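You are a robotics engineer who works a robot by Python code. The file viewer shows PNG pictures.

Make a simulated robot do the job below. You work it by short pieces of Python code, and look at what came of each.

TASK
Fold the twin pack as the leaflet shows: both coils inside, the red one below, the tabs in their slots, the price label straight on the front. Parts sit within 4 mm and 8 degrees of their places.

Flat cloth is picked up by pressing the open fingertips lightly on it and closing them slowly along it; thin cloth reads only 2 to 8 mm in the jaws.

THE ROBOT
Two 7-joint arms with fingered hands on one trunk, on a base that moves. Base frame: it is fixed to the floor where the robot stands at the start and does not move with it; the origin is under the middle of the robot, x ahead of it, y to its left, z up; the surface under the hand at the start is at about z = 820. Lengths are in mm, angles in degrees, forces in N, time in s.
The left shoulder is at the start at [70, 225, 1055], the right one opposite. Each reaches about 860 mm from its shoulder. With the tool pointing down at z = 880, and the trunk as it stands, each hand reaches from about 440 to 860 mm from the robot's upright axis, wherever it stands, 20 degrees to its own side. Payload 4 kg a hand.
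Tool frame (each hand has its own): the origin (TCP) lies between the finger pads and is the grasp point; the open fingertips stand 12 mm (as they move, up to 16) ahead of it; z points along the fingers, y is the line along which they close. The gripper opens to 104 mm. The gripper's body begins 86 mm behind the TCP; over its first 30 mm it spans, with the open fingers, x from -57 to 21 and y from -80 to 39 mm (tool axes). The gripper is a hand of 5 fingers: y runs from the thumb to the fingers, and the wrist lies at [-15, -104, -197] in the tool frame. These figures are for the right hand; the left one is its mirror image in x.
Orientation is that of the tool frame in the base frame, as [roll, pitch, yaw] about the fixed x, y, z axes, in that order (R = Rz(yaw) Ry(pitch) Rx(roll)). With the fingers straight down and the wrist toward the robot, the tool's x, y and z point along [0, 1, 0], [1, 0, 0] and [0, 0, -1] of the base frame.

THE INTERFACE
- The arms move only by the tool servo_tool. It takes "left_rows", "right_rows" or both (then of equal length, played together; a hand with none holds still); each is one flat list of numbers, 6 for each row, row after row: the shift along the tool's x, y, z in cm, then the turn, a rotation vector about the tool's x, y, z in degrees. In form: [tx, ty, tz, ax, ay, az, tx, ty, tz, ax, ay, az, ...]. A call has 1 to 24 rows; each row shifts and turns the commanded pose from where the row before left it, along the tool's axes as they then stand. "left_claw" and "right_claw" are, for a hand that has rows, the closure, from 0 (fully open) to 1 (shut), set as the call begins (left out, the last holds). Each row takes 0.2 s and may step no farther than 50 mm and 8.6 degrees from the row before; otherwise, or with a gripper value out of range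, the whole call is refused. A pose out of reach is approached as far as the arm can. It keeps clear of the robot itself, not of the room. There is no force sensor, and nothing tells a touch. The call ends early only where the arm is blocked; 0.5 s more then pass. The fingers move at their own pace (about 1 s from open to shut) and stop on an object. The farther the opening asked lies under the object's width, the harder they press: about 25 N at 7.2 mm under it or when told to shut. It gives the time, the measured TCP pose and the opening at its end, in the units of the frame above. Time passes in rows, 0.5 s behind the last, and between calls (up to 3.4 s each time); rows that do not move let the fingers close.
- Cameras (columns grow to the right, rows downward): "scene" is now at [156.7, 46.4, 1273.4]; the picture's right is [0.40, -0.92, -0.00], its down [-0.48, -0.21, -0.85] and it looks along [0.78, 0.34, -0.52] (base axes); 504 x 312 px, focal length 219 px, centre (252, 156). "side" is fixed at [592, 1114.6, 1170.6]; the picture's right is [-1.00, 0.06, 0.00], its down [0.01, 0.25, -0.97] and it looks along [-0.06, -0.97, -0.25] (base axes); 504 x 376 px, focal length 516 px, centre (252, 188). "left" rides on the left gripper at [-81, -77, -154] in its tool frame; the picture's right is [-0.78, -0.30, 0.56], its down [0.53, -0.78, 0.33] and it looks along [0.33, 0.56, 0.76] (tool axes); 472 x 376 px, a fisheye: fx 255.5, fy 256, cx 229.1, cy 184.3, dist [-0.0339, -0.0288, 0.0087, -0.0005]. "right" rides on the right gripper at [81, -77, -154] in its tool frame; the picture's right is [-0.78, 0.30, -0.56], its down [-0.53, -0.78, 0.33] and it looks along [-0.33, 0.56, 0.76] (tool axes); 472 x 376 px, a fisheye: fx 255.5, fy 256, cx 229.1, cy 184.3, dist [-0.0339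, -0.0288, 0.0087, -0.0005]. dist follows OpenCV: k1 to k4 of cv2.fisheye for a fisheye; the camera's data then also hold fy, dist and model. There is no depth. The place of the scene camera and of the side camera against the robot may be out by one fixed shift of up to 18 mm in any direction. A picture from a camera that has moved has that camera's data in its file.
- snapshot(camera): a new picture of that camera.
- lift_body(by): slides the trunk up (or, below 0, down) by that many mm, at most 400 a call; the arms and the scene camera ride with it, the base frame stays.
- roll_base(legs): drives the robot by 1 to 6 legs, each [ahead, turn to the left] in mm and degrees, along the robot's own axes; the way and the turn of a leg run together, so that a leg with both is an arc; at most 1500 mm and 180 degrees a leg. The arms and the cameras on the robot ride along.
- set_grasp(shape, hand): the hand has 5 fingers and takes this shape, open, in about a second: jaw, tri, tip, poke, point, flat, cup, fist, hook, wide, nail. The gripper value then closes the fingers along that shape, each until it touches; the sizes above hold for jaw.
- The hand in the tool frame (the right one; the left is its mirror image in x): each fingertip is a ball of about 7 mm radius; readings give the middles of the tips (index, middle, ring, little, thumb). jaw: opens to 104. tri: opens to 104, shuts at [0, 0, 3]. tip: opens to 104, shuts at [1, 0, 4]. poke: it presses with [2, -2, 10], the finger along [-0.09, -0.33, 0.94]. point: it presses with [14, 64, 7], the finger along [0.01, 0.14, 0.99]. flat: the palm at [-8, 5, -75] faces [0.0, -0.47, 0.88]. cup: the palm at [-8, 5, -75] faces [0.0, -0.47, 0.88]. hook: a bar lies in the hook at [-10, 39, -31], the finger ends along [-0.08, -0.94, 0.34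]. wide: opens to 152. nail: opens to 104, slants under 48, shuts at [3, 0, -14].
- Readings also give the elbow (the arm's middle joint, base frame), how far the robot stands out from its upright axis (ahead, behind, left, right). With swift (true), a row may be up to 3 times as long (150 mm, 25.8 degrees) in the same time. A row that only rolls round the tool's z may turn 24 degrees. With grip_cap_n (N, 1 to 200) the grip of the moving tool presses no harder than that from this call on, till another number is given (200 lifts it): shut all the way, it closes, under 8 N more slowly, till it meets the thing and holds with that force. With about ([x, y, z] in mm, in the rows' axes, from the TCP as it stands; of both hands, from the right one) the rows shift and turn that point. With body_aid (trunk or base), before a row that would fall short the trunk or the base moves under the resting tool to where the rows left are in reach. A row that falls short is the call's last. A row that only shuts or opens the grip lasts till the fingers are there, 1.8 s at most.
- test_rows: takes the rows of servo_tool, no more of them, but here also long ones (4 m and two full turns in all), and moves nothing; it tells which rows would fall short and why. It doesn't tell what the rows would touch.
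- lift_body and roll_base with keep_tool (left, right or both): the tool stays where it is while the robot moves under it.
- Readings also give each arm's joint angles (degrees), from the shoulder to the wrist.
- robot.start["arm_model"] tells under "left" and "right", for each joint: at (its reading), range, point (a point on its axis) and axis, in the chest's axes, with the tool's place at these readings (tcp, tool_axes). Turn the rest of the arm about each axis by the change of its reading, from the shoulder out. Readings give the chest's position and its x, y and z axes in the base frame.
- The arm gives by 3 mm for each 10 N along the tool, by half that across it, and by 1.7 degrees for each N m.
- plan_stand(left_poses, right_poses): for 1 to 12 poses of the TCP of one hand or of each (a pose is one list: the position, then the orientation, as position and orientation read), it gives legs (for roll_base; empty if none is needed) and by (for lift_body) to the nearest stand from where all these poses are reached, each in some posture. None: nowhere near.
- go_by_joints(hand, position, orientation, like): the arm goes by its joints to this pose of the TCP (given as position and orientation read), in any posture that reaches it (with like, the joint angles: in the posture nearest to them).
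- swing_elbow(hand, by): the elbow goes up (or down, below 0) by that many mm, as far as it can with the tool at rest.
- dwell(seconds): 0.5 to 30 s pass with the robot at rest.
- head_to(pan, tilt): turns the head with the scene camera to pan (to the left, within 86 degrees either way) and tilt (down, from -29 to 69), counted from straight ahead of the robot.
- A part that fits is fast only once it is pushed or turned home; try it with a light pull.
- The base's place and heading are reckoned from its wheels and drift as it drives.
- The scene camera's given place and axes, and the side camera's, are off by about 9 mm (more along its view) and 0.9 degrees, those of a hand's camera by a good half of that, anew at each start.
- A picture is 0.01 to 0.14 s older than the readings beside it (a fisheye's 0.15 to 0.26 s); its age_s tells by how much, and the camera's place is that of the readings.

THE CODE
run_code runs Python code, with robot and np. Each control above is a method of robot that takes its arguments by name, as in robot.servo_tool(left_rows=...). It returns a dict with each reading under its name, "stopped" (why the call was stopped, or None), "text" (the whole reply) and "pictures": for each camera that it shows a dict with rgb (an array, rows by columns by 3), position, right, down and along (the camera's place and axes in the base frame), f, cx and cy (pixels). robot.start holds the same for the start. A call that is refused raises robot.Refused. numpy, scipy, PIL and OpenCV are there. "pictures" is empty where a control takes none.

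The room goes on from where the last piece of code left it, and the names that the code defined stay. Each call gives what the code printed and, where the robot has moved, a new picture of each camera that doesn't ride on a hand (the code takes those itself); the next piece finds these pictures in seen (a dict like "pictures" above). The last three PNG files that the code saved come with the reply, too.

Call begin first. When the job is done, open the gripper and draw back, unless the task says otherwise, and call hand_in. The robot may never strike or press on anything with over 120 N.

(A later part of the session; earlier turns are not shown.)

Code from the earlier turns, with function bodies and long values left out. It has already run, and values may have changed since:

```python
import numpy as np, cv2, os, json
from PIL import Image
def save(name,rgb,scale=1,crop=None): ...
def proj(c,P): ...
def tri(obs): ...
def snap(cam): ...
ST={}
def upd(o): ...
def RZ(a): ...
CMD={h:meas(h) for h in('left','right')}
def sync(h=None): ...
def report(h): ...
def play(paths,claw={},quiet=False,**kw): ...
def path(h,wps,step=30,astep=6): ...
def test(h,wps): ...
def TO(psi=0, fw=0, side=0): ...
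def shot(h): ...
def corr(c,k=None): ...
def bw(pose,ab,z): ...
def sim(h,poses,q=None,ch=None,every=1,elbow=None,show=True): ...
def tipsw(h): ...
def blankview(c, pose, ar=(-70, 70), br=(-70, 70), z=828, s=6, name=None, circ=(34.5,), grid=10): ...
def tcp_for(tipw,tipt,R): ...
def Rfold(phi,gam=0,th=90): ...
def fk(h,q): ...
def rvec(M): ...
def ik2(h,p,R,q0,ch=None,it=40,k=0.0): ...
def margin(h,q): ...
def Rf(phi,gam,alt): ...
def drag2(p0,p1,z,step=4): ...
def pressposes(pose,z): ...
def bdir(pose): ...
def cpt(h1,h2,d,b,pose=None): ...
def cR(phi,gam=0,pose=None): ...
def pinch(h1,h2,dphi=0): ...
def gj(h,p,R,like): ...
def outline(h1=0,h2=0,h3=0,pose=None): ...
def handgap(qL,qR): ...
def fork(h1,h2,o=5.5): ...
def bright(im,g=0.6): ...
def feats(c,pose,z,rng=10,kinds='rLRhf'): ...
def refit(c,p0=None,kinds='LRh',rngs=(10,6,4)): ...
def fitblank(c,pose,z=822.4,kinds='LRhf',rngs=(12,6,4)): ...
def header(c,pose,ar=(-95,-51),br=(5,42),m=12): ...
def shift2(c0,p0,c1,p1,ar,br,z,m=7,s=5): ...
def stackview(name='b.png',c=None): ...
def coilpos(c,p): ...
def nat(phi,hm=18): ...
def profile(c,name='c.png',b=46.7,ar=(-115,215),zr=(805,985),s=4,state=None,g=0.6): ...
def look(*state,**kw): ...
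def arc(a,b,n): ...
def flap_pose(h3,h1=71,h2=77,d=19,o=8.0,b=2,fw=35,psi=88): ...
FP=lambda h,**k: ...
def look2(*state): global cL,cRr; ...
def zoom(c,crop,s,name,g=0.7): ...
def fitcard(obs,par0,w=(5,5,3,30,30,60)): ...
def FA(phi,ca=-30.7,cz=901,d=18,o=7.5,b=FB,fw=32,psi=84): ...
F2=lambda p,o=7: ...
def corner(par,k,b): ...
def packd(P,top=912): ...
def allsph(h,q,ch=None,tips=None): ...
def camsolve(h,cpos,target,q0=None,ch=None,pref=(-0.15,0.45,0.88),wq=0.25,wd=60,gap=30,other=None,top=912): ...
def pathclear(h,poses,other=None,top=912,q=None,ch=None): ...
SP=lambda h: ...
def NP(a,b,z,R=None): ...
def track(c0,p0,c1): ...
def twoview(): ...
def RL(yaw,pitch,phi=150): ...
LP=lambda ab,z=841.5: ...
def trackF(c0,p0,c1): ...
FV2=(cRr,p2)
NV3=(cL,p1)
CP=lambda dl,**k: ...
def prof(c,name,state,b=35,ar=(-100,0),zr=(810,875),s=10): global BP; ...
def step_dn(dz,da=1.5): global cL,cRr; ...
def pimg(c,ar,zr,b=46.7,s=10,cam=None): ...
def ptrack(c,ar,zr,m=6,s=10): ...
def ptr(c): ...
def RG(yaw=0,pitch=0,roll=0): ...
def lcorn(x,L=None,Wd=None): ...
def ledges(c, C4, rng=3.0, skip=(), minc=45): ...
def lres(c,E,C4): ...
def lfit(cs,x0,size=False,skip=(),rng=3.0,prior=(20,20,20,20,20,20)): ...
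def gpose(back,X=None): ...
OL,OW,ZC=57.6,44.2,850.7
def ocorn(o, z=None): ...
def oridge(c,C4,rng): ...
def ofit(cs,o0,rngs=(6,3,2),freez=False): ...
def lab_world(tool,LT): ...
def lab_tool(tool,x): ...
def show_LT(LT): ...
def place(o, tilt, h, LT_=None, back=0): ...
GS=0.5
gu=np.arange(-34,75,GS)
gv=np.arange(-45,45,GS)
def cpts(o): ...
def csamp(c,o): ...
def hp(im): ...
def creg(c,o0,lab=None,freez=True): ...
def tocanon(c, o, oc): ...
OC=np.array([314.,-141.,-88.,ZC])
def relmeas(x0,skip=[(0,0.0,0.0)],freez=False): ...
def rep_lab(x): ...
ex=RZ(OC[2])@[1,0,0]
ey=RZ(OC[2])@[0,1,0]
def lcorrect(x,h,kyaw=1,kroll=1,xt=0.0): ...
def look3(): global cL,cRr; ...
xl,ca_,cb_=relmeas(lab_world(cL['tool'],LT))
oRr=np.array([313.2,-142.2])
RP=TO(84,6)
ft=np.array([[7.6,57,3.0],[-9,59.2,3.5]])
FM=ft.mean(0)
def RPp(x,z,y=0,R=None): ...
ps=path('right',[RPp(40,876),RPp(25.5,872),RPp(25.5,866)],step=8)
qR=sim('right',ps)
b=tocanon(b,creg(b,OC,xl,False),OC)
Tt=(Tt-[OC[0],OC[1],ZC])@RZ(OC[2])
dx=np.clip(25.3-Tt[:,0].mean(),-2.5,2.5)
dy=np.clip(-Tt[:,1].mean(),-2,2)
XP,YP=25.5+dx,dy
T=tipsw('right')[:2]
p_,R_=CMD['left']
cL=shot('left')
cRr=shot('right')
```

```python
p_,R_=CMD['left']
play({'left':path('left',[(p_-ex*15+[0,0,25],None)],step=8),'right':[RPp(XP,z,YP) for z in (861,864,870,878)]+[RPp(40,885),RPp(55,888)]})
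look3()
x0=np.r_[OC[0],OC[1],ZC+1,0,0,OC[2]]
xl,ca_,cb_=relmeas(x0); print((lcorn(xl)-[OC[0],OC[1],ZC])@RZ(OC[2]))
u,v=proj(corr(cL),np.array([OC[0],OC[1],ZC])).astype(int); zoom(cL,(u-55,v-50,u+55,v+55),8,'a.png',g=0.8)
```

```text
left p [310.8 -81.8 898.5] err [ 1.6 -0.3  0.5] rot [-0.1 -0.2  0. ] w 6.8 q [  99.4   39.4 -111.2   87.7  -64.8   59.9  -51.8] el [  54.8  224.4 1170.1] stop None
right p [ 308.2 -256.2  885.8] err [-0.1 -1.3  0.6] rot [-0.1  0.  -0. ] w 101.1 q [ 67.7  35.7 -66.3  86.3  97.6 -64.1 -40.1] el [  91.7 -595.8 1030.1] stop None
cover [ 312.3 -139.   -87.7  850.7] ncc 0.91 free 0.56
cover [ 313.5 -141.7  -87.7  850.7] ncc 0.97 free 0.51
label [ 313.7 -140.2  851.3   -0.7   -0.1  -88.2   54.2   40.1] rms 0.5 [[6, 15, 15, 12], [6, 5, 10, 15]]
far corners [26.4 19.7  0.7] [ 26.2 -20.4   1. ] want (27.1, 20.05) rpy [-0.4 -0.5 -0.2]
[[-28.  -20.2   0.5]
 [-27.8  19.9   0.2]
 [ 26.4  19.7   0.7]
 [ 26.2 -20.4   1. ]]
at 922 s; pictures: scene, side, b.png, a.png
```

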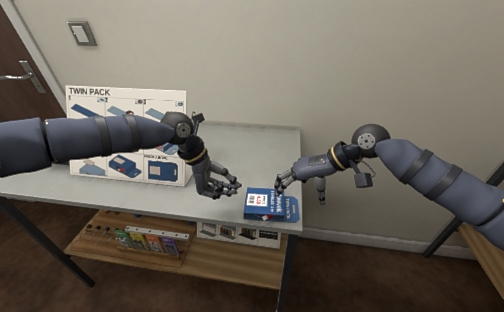

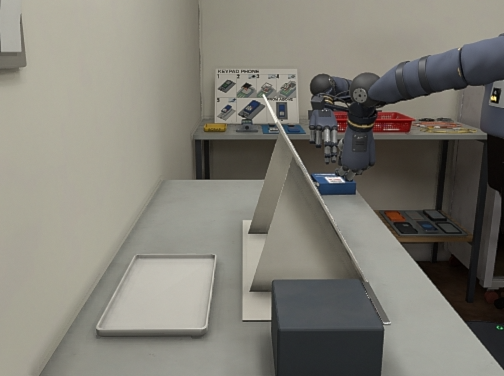

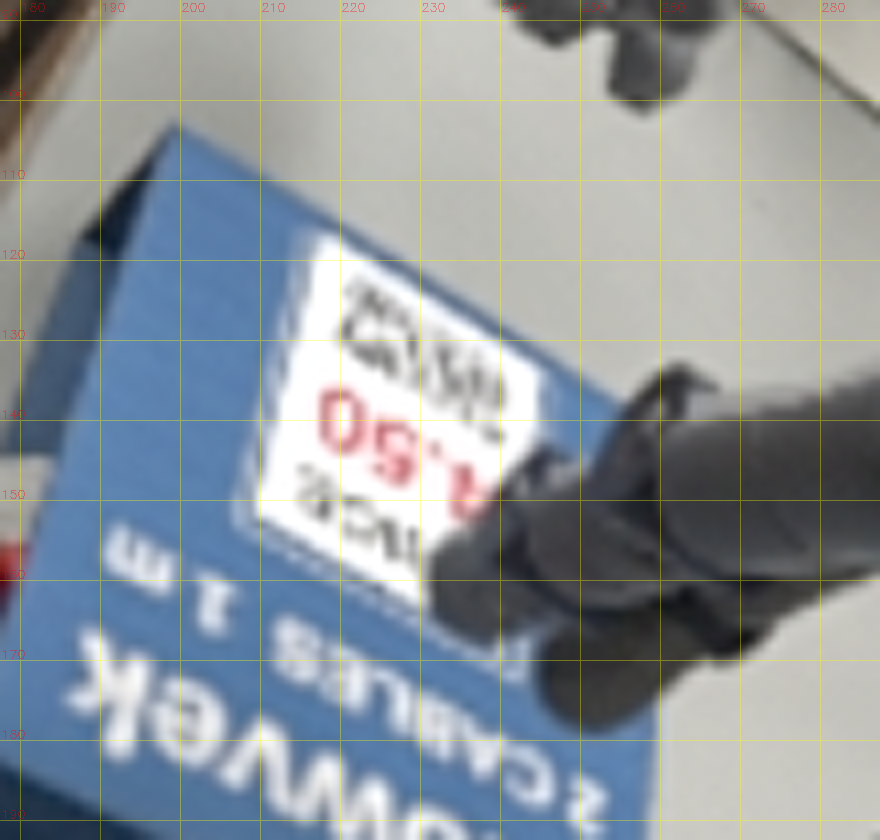

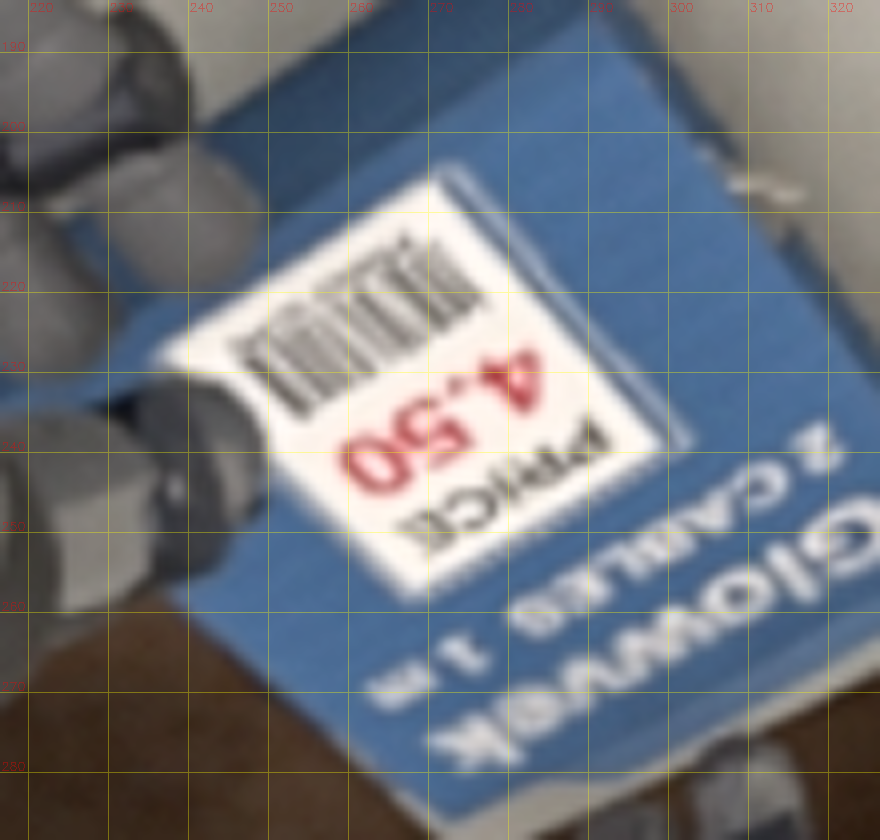

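```python
p_,R_=CMD['left']; play({'left':path('left',[(p_-ex*25+[0,0,25],None)],step=12)})
print(handgap(ST['left_joint angles'],sim('right',[RPp(-19,858)],show=False)))
for xp in (1.5,-17,19):
    play({'right':path('right',[RPp(xp,872),RPp(xp,863)],step=9)},quiet=True)
    play({'right':[RPp(xp,z) for z in (861.5,860,859,858,857,856,855.5,855.5,855.5,855.5,855.5)]})
    print(xp,((tipsw('right')[:2]-np.r_[oRr,ZC])@RZ(OC[2])).round(1).tolist())
    if xp==1.5:
        cL=shot('left'); u,v=proj(corr(cL),np.array([OC[0],OC[1],ZC])).astype(int); zoom(cL,(u-55,v-50,u+55,v+55),8,'c.png',g=0.8)
    play({'right':[RPp(xp,z) for z in (857.5,859.5,862,866,872)]},quiet=True)
play({'right':path('right',[RPp(55,888)],step=12)})
look3(); xl,ca_,cb_=relmeas(x0); print((lcorn(xl)-[OC[0],OC[1],ZC])@RZ(OC[2]))
u,v=proj(corr(cL),np.array([OC[0],OC[1],ZC])).astype(int); zoom(cL,(u-55,v-50,u+55,v+55),8,'a.png',g=0.8)
```

```text
left p [309.2 -56.2 922.9] err [ 0.9  0.3 -0.1] rot [-0.1 -0.2  0.1] w 6.8 q [ 102.8   42.4 -111.9   88.   -62.3   62.8  -54.5] el [  47.1  240.2 1179.1] stop None
(86, 'thumb', 'fing')
right p [ 306.8 -201.4  854.8] err [0.3 0.  2.1] rot [ 0.5 -0.1 -0.1] w 100.9 q [ 66.2  28.8 -69.3  83.3  93.3 -59.2 -37.6] el [ 102.1 -560.2 1014.8] stop None
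1.5 [[-0.1, -8.0, 8.8], [1.6, 8.4, 7.0]]
right p [ 305.1 -182.6  854.6] err [-0.7  0.3  1.9] rot [ 0.5 -0.2 -0.1] w 101.4 q [ 66.4  26.2 -69.5  82.3  91.6 -59.  -35.8] el [ 105.7 -547.4 1013.7] stop None
-17 [[-19.0, -9.1, 8.5], [-16.8, 6.7, 6.5]]
right p [ 306.6 -218.9  854.8] err [-0.5  0.   2.1] rot [ 0.5 -0.1 -0.1] w 101.2 q [ 65.6  31.  -68.3  84.1  94.2 -60.1 -39.1] el [  98.2 -570.3 1016.2] stop None
19 [[17.3, -8.8, 8.8], [19.1, 7.3, 7.5]]
right p [ 308.8 -254.2  884.2] err [ 0.5  0.7 -1. ] rot [-0.2  0.1 -0.1] w 101.1 q [ 68.   35.5 -66.9  86.1  97.8 -63.8 -40.1] el [  91.6 -597.3 1032.8] stop None
cover [ 313.  -138.2  -87.7  850.7] ncc 0.84 free 0.53
cover [ 314.4 -139.8  -87.8  850.7] ncc 0.96 free 0.52
label [ 313.5 -140.1  851.5   -0.4   -0.3  -88.    54.2   40.1] rms 0.47 [[6, 15, 15, 15], [6, 5, 9, 15]]
far corners [26.2 19.6  1. ] [ 26.2 -20.5   1.1] want (27.1, 20.05) rpy [-0.1 -0.4  0. ]
[[-28.  -20.5   0.6]
 [-28.   19.6   0.6]
 [ 26.2  19.6   1. ]
 [ 26.2 -20.5   1.1]]
at 941 s; pictures: scene, side, c.png, b.png, a.png
```

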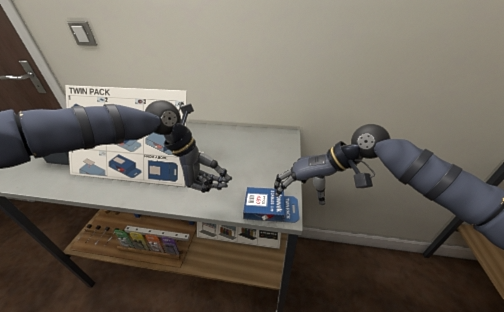

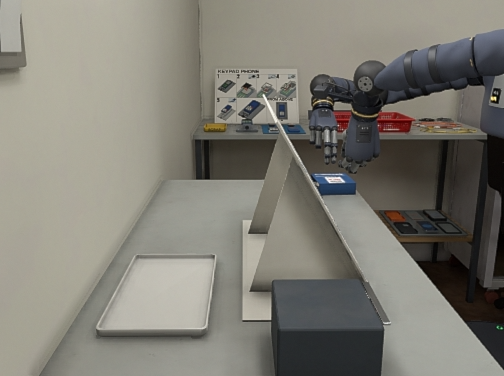

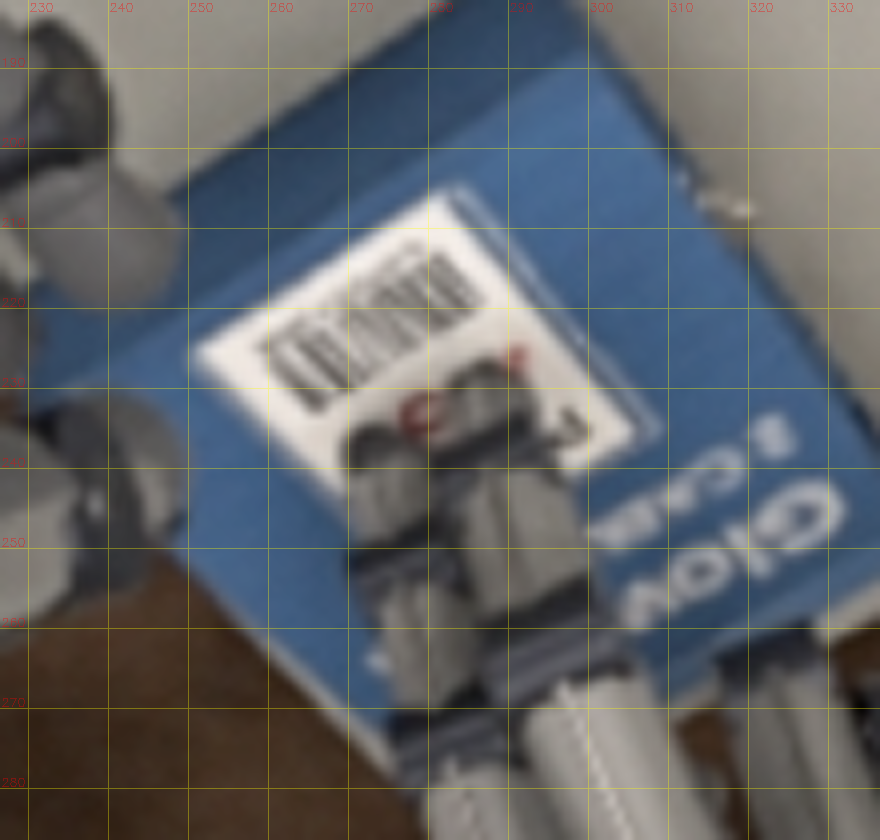

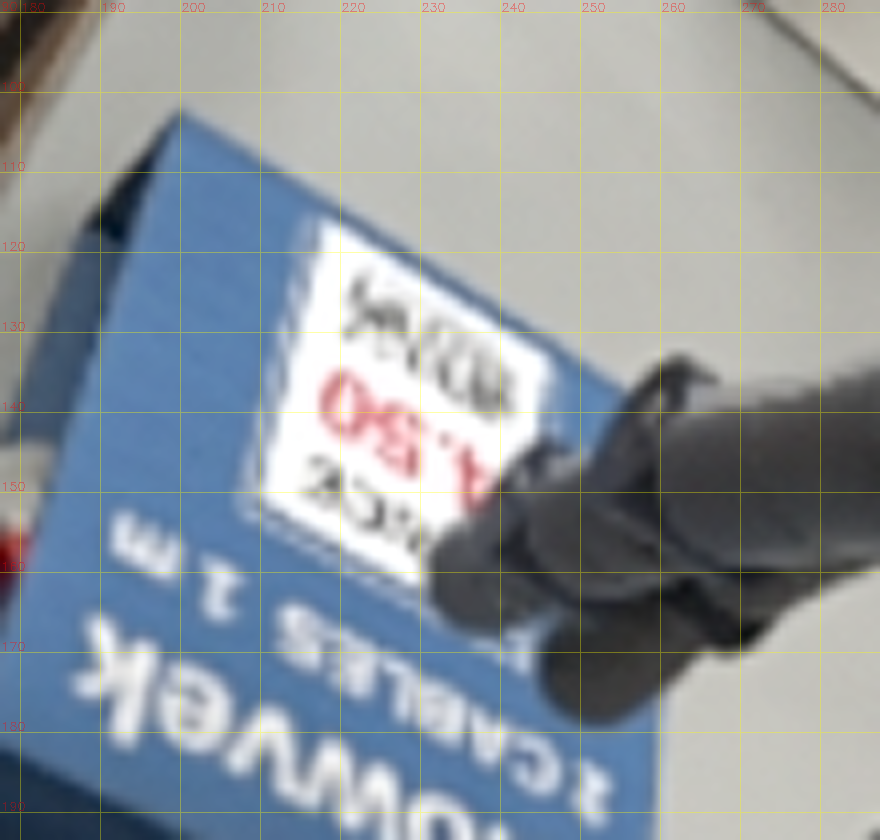

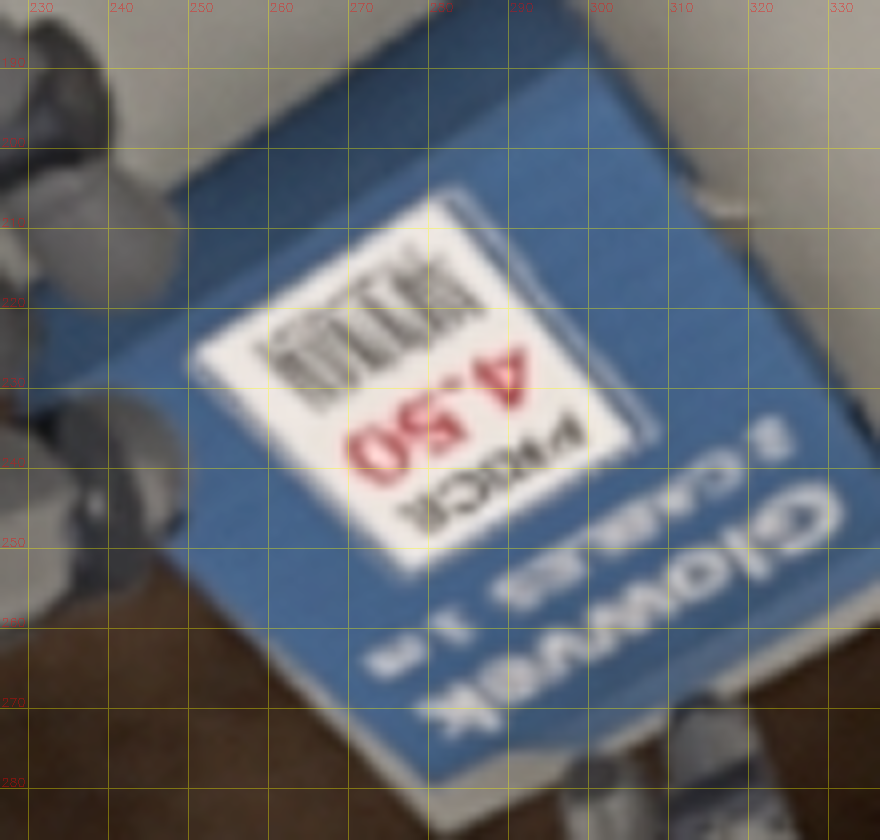

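```python
cA=shot('left')
def ltrack(c1):
    c=dict(corr(cA)); A_=csamp(c,oA)[0]; c['rgb']=c1['rgb']; B_=csamp(c,oA)[0]; out={}
    for k,(u0,u1,v0,v1) in dict(label=(-24,-9,-16,16),text=(36,68,5,38),text2=(36,68,-38,-5)).items():
        i0,i1,j0,j1=[int((t-s)/GS) for t,s in ((v0,gv[0]),(v1,gv[0]),(u0,gu[0]),(u1,gu[0]))]; m=8
        T=cv2.resize(A_[i0:i1,j0:j1],None,fx=4,fy=4,interpolation=cv2.INTER_CUBIC); S=cv2.resize(B_[i0-m:i1+m,j0-m:j1+m],None,fx=4,fy=4,interpolation=cv2.INTER_CUBIC)
        r=cv2.matchTemplate(S,T,cv2.TM_CCOEFF_NORMED); _,mx,_,l=cv2.minMaxLoc(r); out[k]=(round((l[0]/4-m)*GS,2),round((l[1]/4-m)*GS,2),round(mx,2))
    return out
oA=creg(corr(cA),OC,xl,False)
xp=1.0
play({'right':path('right',[RPp(xp,872),RPp(xp,863)],step=9)},quiet=True)
play({'right':[RPp(xp,z) for z in (861,859,857,855.5,854.3,853.6,853.6,853.6,853.6,853.6,853.6,853.6)]})
play({'right':[RPp(xp,z) for z in (855,856.5,857.7)]+[RPp(xp+d,857.7) for d in (0.5,1,1.5,2,2.5,2.5)]})
play({'right':[RPp(xp+2.5,z) for z in (859.5,862,866,872)]+path('right',[RPp(80,895)],step=100)*0},quiet=True)
play({'right':path('right',[RPp(100,895)],step=20)})
cB=shot('left'); print(ltrack(cB))
u,v=proj(corr(cB),np.array([OC[0],OC[1],ZC])).astype(int); zoom(cB,(u-55,v-50,u+55,v+55),8,'a.png',g=0.8)
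```

```text
cover [ 312.8 -138.2  -87.7  850.7] ncc 0.85 free 0.58
right p [ 306.5 -201.3  855.2] err [ 0.  -0.4  4.4] rot [ 1.1 -0.3 -0.2] w 101.0 q [ 65.6  28.7 -68.5  83.3  92.9 -59.2 -37.8] el [ 101.8 -563.4 1010.4] stop None
right p [ 306.  -201.8  855.9] err [-0.6  1.6  1. ] rot [ 0.2 -0.  -0.1] w 101.0 q [ 66.1  28.7 -68.7  83.3  92.8 -60.1 -37.3] el [ 101.9 -561.5 1011.5] stop None
right p [ 310.6 -300.6  890.8] err [ 0.7 -0.7 -1.4] rot [-0.1  0.  -0.2] w 101.0 q [ 66.6  40.6 -63.6  86.7 100.6 -66.9 -44.5] el [  72.3 -619.6 1034.6] stop None
{'label': (-0.12, -0.12, 0.89), 'text': (-0.38, 0.12, 0.99), 'text2': (-0.38, 0.12, 0.99)}
at 951 s; pictures: scene, side, a.png
```

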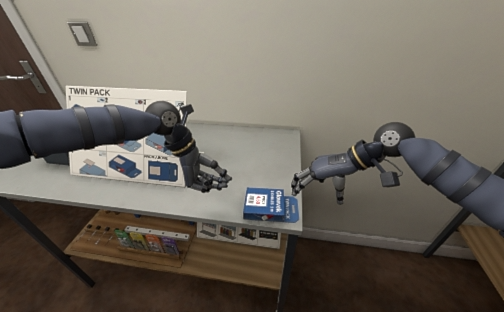

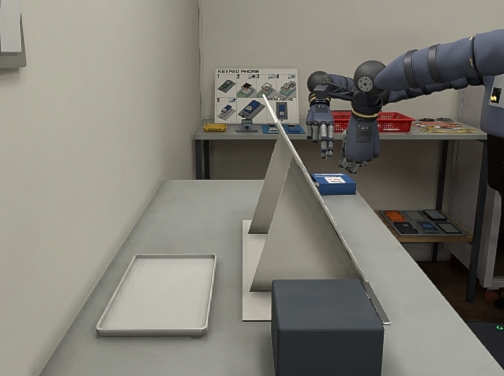

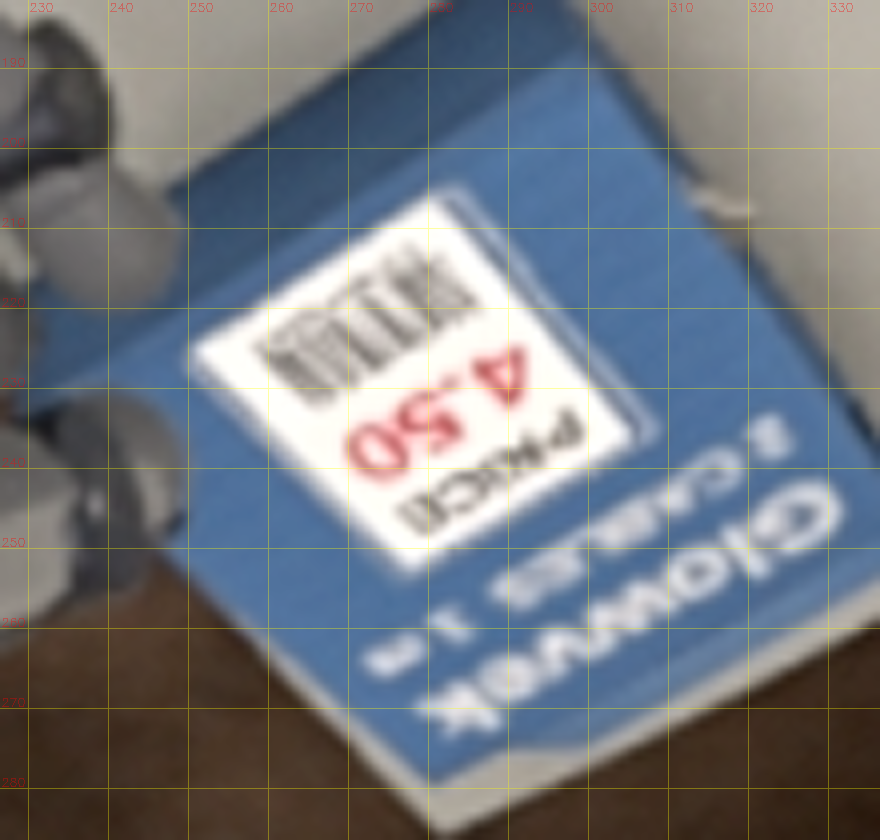

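```python
xp=-1.0
play({'right':path('right',[RPp(xp,875),RPp(xp,863)],step=12)},quiet=True)
play({'right':[RPp(xp,z) for z in (861,859.5,858.5,857.6,857.6)]}); T0=tipsw('right')[:2]; cC=shot('left')
play({'right':[RPp(xp+d,857.6) for d in (0.7,1.4,2.1,2.8,3.5,4.2,5,5)]}); T1=tipsw('right')[:2]; cD=shot('left'); print(((T1-T0)@RZ(OC[2])).round(1), ltrack(cC)['label'], ltrack(cD)['label'])
play({'right':[RPp(xp+5,z) for z in (859.5,862,866,872)]},quiet=True)
play({'right':path('right',[RPp(100,895)],step=20)})
cB=shot('left'); print(ltrack(cB))
zoom(cB,(u-55,v-50,u+55,v+55),8,'a.png',g=0.8)
Image.fromarray(np.hstack([cv2.resize(np.asarray(c['rgb']).astype(np.uint8)[v-35:v+45,u-35:u+45],None,fx=7,fy=7,interpolation=cv2.INTER_CUBIC) for c in (cC,cD)])).save('b.png')
```

```text
right p [ 306.1 -198.3  856. ] err [-0.3  0.6  1.2] rot [ 0.1 -0.  -0.2] w 101.0 q [ 66.7  28.4 -69.7  83.   93.1 -59.4 -37.1] el [ 106.1 -558.3 1019.3] stop None
right p [ 305.5 -203.9  856.8] err [-1.1  0.   2. ] rot [ 0.1 -0.  -0.2] w 101.0 q [ 66.5  29.1 -69.4  83.6  93.3 -59.5 -37.4] el [ 101.5 -559.7 1016.4] stop None
[[ 5.6 -0.8  0.8]
 [ 4.5 -0.5  0.3]] (-0.5, -0.5, 0.72) (-0.25, -0.25, 0.82)
right p [ 311.8 -299.5  891. ] err [ 1.9  0.4 -1.2] rot [-0.1  0.  -0.1] w 100.7 q [ 67.7  40.8 -64.9  86.6 101.5 -66.4 -44.5] el [  77.2 -620.2 1034.9] stop None
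{'label': (-0.5, 0.0, 0.97), 'text': (-0.75, 0.0, 0.99), 'text2': (-0.75, 0.0, 0.99)}
at 960 s; pictures: scene, side, a.png, b.png
```

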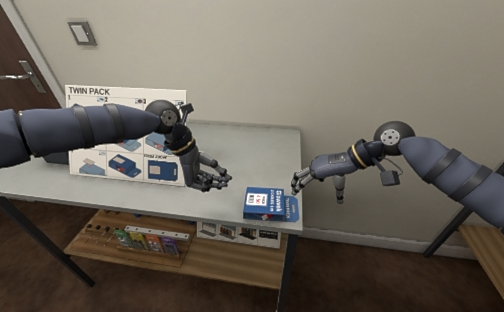

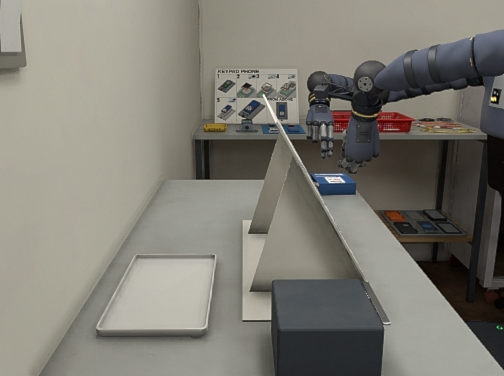

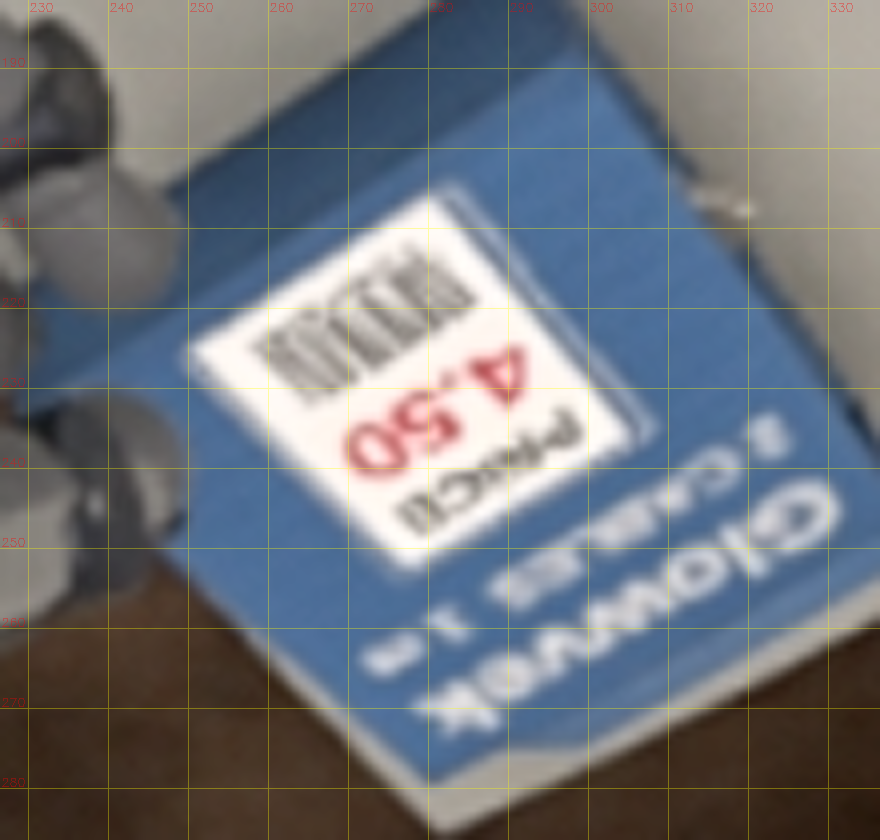

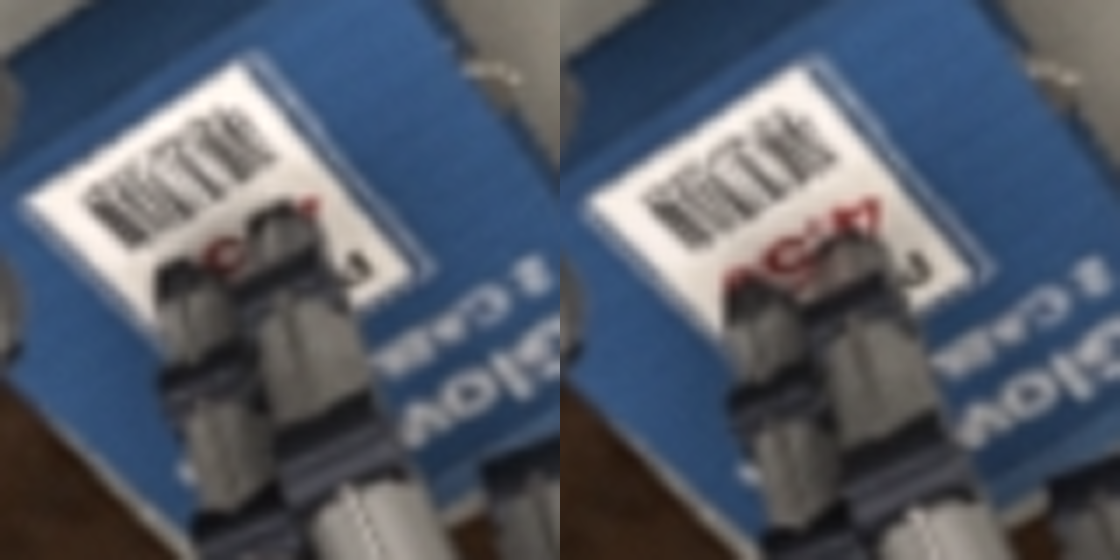

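```python
BP=np.array([314.3,-160.0,92.3])
p_,R_=CMD['left']; psL=path('left',[(p_+[-20,40,40],None),(p_+[-120,110,70],RZ(20)@R_)],step=25); qL,m=pathclear('left',psL,other=SP('right'),top=853)
if m>30: play({'left':psL},{'left':0.0},grip_cap_n=200)
tg=bw(BP,[0,-40],840)
B=camsolve('right',bw(BP,[-50,-100],1010),tg,q0=[85,11,-85,47,87,-100,65],gap=40,other=SP('left'),wq=0.2,pref=(0.1,0.4,0.9),top=853)
ps=path('right',[(CMD['right'][0]+[0,-40,35],None),(B[0]+[-10,-70,30],B[1]),(B[0],B[1])],step=20); q,m=pathclear('right',ps,other=SP('left'),top=853)
test('right',[(CMD['right'][0]+[0,-40,35],CMD['right'][1]),(B[0]+[-10,-70,30],B[1]),(B[0],B[1])])
```

```text
left q [ 122.   75. -115.  119.  -70.   72.  -30.] ikerr 0.0 {'pack': 81, 'other': 173, 'leaf': 98, 'wall': 370, 'table': 77, 'disp': 435}
left p [188.8  54.  993.4] err [0.5 0.5 0.4] rot [-0.2 -0.2  0.6] w 103.0 q [ 119.5   75.5 -113.   119.4  -71.1   71.7  -29.5] el [-117.6  338.5 1172.2] stop None
right q [  86.   13.  -90.   54.   88. -107.   77.] cam [ 418. -205. 1013.] dir [0.3 0.3 0.9] tcp [ 308. -291.  883.] viol 0.5 turn 131
right q [  84.   13.  -85.   54.   84. -109.   77.] ikerr 0.0 {'pack': 52, 'other': 274, 'leaf': 265, 'wall': 319, 'table': 39, 'disp': 714}
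every row is in reach
right fingertips at the last pose, as now bent (base frame): [[341.0, -318.0, 840.0], [331.0, -331.0, 844.0], [331.0, -315.0, 933.0], [329.0, -324.0, 942.0], [277.0, -256.0, 919.0]]
at 963 s; pictures: scene, side
```

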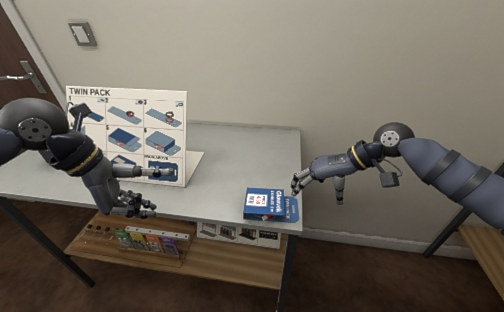

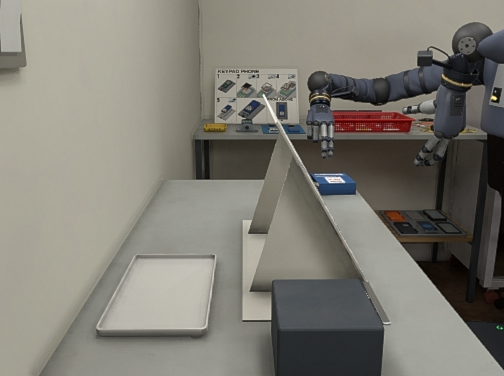

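```python
play({'right':ps}); cRr=shot('right'); save('c.png',cRr['rgb'],2)
p2,q_=header(cRr,BP,br=(-42,5),ar=(-97,-66)); print(q_); p2=refit(cRr,p2,kinds='Rh',rngs=(5,4)); FV3=(cRr,p2)
save('a.png',np.vstack([blankview(corr(c),p,ar=(-105,65),br=(-62,-15),z=841,s=7,circ=(36.3,)) for c,p in (FV3,FV2)]))
B2=camsolve('right',bw(BP,[-30,130],990),bw(BP,[-8,40],830),q0=[66,38,-69,87,102,-60,-45],gap=40,other=SP('left'),wq=0.15,pref=(0.05,0.4,0.9),top=853)
ps=path('right',[(B[0]+[-10,-70,40],B[1]),([300,-340,960],TO(75,5)),(B2[0]+[0,0,20],B2[1]),(B2[0],B2[1])],step=20); q,m=pathclear('right',ps,other=SP('left'),top=853)
```

```text
right p [ 308.  -289.6  881.1] err [-0.3  1.3 -1.4] rot [-0.1  0.1  0.2] w 100.7 q [  88.5   12.8  -95.9   54.1   93.2 -104.1   76.5] el [ 146.8 -468.3 1120.1] stop None
0.7
blank [ 314.2 -157.9   92.5] 0.04 [0, 6, 21, 0]
right q [ 64.  24. -73.  90.  94. -48. -12.] cam [ 171. -203. 1016.] dir [-0.7  0.1  0.7] tcp [ 231. -105.  864.] viol 2.3 turn 120
right q [ 69.  25. -81.  90. 100. -43. -13.] ikerr 0.0 {'pack': 37, 'other': 127, 'leaf': 179, 'wall': 320, 'table': 39, 'disp': 587}
at 970 s; pictures: scene, side, c.png, a.png
```

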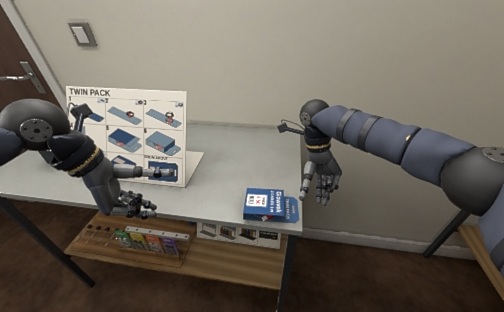

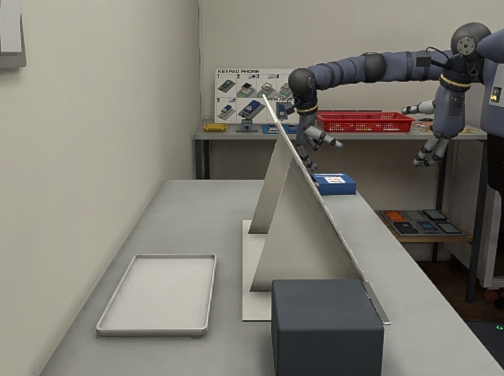

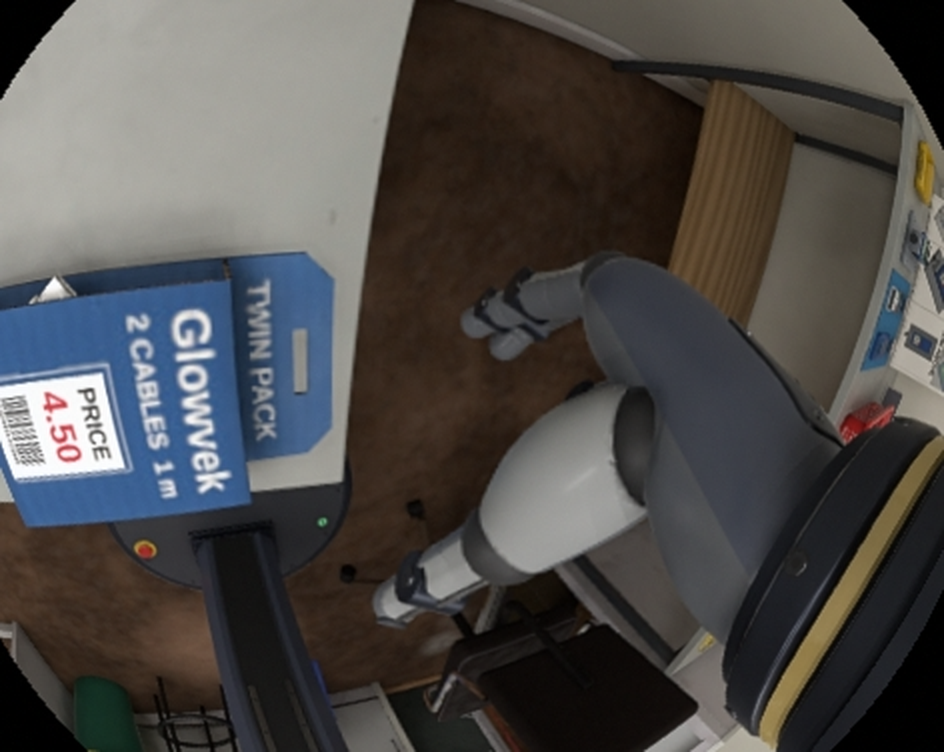

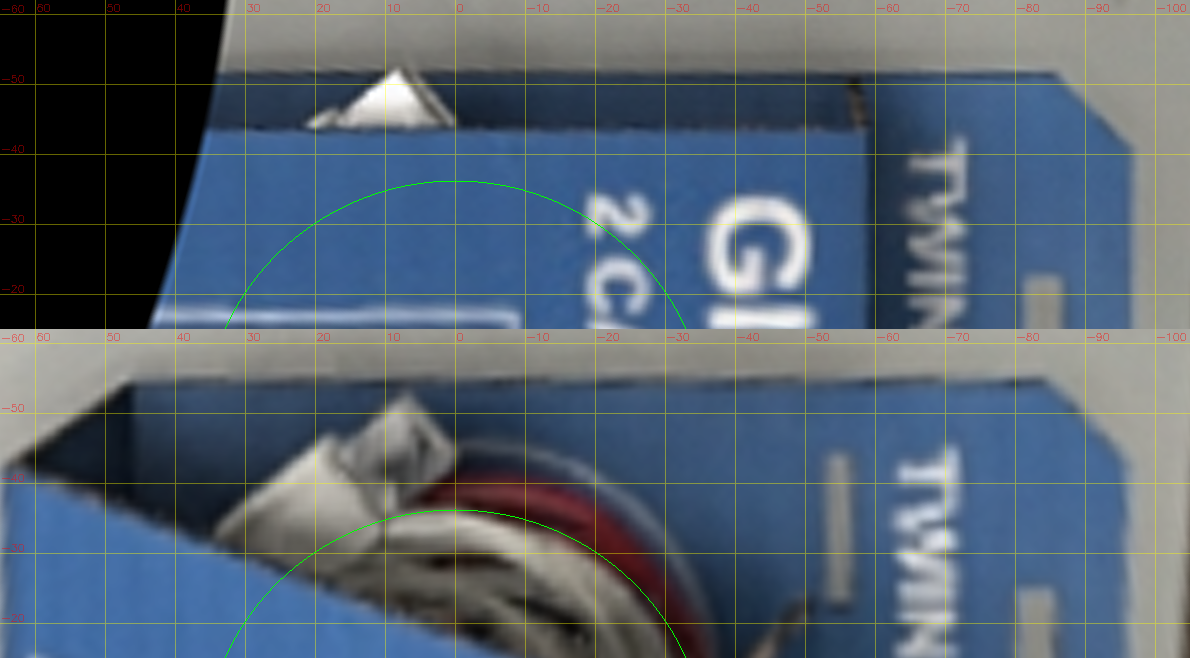

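```python
psR=path('right',[(B[0]+[-10,-70,40],B[1]),([290,-420,960],TO(70,10))],step=25); q,m=pathclear('right',psR,other=SP('left'),top=853)
if m>30: play({'right':psR})
A=camsolve('left',bw(BP,[0,165],960),bw(BP,[-5,40],835),gap=40,other=SP('right'),pref=(0,0.45,0.9),top=853,wq=0.15)
psL=path('left',[(A[0]+[-10,40,70],A[1]),(A[0],A[1])],step=20); q,m=pathclear('left',psL,other=SP('right'),top=853)
test('left',[(A[0]+[-10,40,70],A[1]),(A[0],A[1])])
```

```text
right q [ 78.  64. -74.  97. 115. -59. -42.] ikerr 0.0 {'pack': 81, 'other': 287, 'leaf': 283, 'wall': 321, 'table': 59, 'disp': 733}
right p [ 290.1 -420.3  960.1] err [ 0.1 -0.3  0.1] rot [-0.3  0.1 -0.1] w 100.7 q [ 77.7  64.1 -73.   97.2 114.9 -59.2 -42. ] el [  -6.5 -710.3 1103.6] stop None
left q [  82.   15. -121.  119. -147.   91.   26.] cam [ 150. -167.  961.] dir [-0.1  0.5  0.9] tcp [ 194. -162.  776.] viol 0.1 turn 51
left q [  88.   11. -127.  119. -143.   87.   32.] ikerr 0.0 {'pack': 37, 'other': 210, 'leaf': 190, 'wall': 531, 'table': 30, 'disp': 453}
every row is in reach
left fingertips at the last pose, as now bent (base frame): [[223.0, -111.0, 760.0], [210.0, -110.0, 749.0], [145.0, -142.0, 801.0], [131.0, -140.0, 799.0], [179.0, -216.0, 793.0]]
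at 976 s; pictures: scene, side
```

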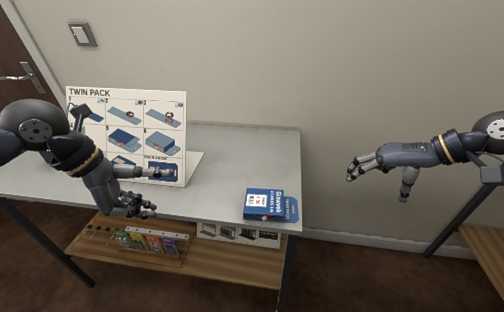

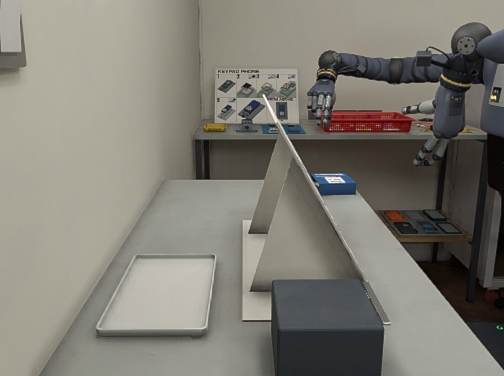

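```python
An=A[0]+[-18,0,12]
psL=path('left',[(An+[-10,40,70],A[1]),(An,A[1])],step=20); q,m=pathclear('left',psL,other=SP('right'),top=853)
if m>30:
    play({'left':psL}); cL=shot('left'); save('c.png',cL['rgb'],2)
    p1,q_=header(cL,BP,br=(-5,42),ar=(-97,-66)); print(p1,q_); p1=refit(cL,p1,kinds='Lh',rngs=(5,4)); NV4=(cL,p1)
    save('a.png',np.vstack([blankview(corr(c),p,ar=(-105,65),br=(10,62),z=829.5,s=7,circ=(36.3,)) for c,p in (NV4,NV3)]))
    PL=p1; prof(cL,'b.png',None,b=46.7,ar=(-110,70),zr=(808,880),s=7)
```

```text
left q [  89.   11. -127.  123. -141.   90.   35.] ikerr 0.0 {'pack': 51, 'other': 222, 'leaf': 199, 'wall': 533, 'table': 46, 'disp': 454}
left p [ 178.4 -162.6  785.6] err [ 2.6 -0.8 -2.2] rot [ 0.  -0.3  0.2] w 103.1 q [  88.5   11.7 -125.   123.3 -141.4   91.6   33.3] el [ 127.3   83.8 1100. ] stop None
[ 312.3 -154.9   92.3] 0.47
blank [ 312.1 -154.1   92.4] 0.05 [5, 0, 21, 0]
at 980 s; pictures: scene, side, c.png, a.png, b.png
```

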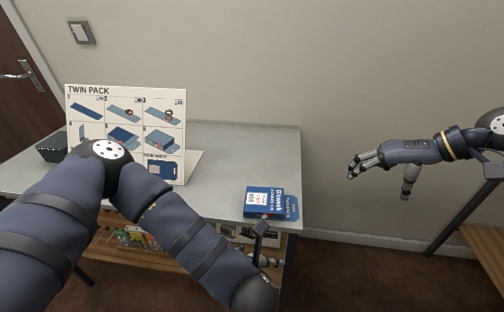

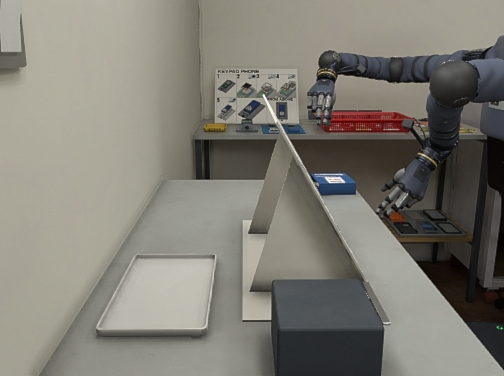

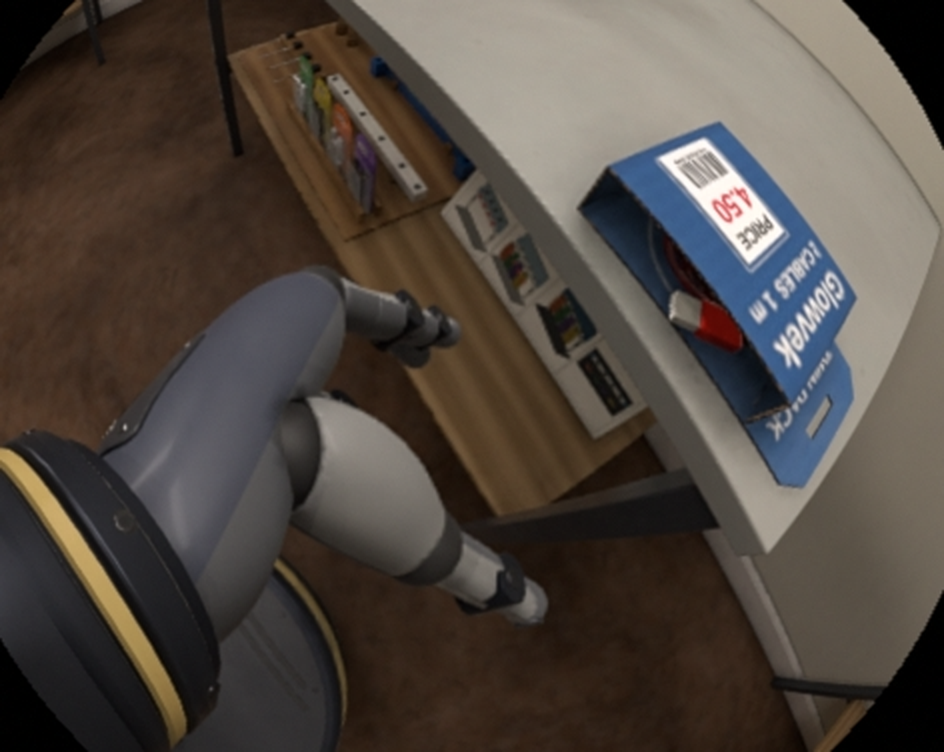

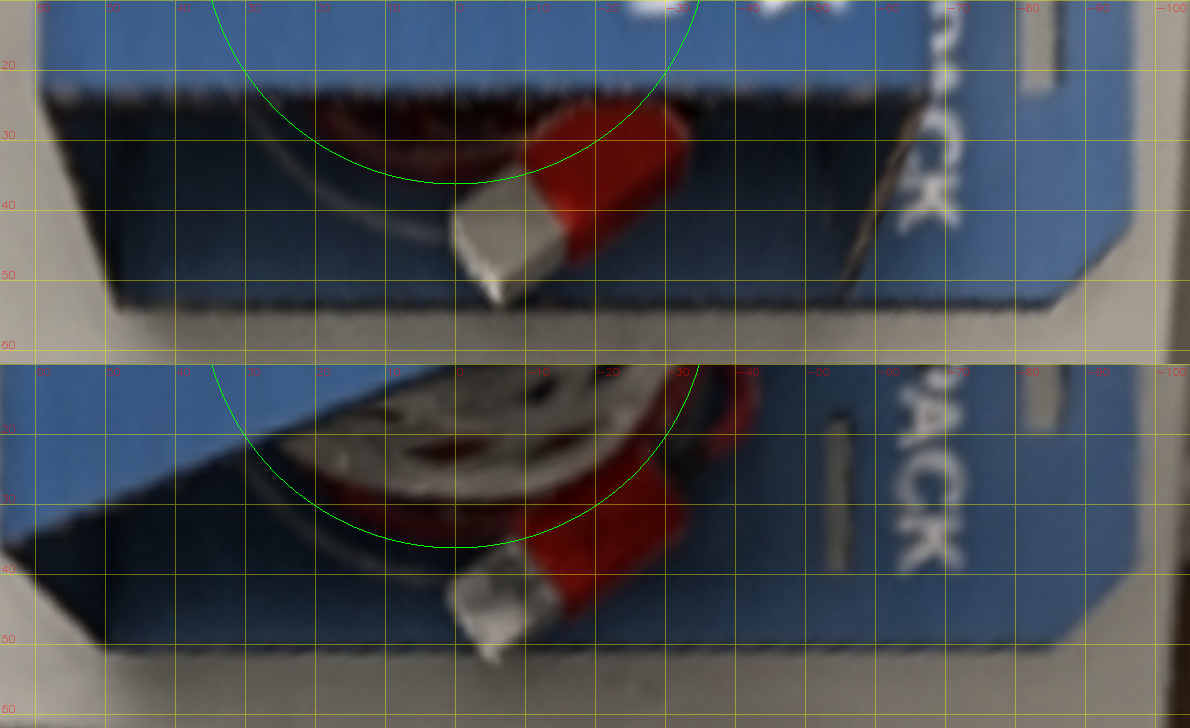

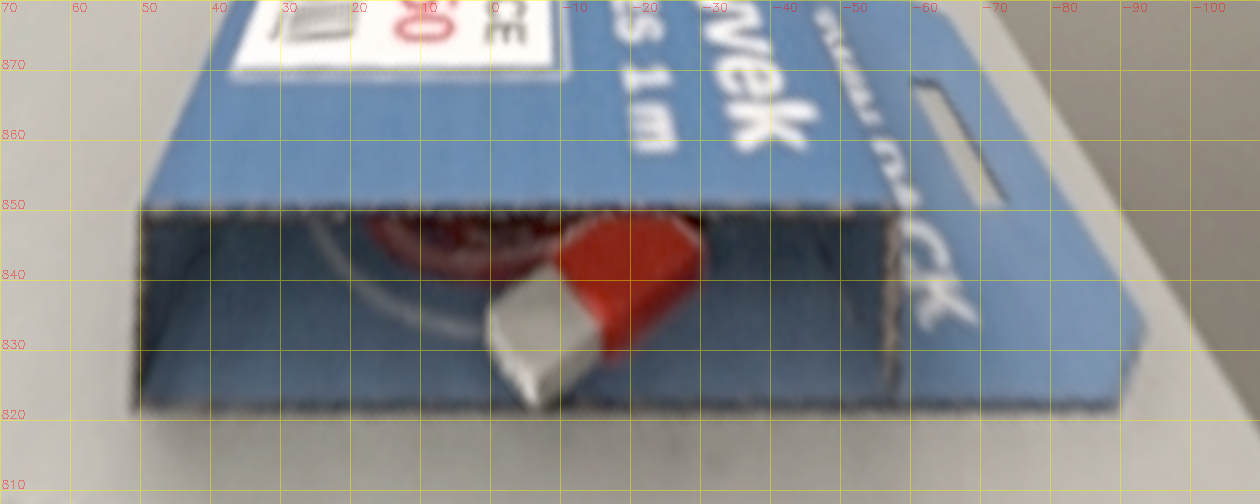

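```python
p_,R_=CMD['left']; psL=path('left',[(p_+[-10,40,80],None),(p_+[-10,150,150],None)],step=25); q,m=pathclear('left',psL,other=SP('right'),top=853)
if m>30: play({'left':psL})
o=upd(robot.roll_base(legs=[[-110,0]])); print(o['stopped']); sync(); report('left'); report('right')
upd(robot.dwell(seconds=10))
sc=snap('scene'); sd=snap('side')
u,v=proj(sc,np.array([314,-165,845.])).astype(int); zoom(sc,(u-40,v-28,u+40,v+28),11,'a.png',g=0.9); zoom(sd,(295,160,375,205),11,'b.png',g=0.9)
```

```text
left q [ 117.   51. -124.  144. -130.   84.    9.] ikerr 30.1 {'pack': 50, 'other': 232, 'leaf': 185, 'wall': 557, 'table': 46, 'disp': 484}
left p [168.6 -58.7 908.5] err [  2.8 -46.9 -29.3] rot [ 0.  -0.3  0.2] w 103.1 q [ 108.4   37.2 -121.6  144.  -132.4   88.9   20.7] el [  55.2  214.3 1199.8] stop None
None
left p [ 59.2 -63.8 906.3] err [0. 0. 0.] rot [0. 0. 0.] w 103.1 q [ 108.4   37.2 -121.5  143.9 -132.2   88.8   20.6] el [ -53.1  212.5 1199.3] stop None
right p [ 181.5 -425.3  960. ] err [0. 0. 0.] rot [0. 0. 0.] w 100.7 q [ 82.2  64.4 -77.3  97.1 116.9 -58.7 -42.1] el [-117.8 -715.7 1107.5] stop None
at 994 s; pictures: scene, side, a.png, b.png
```

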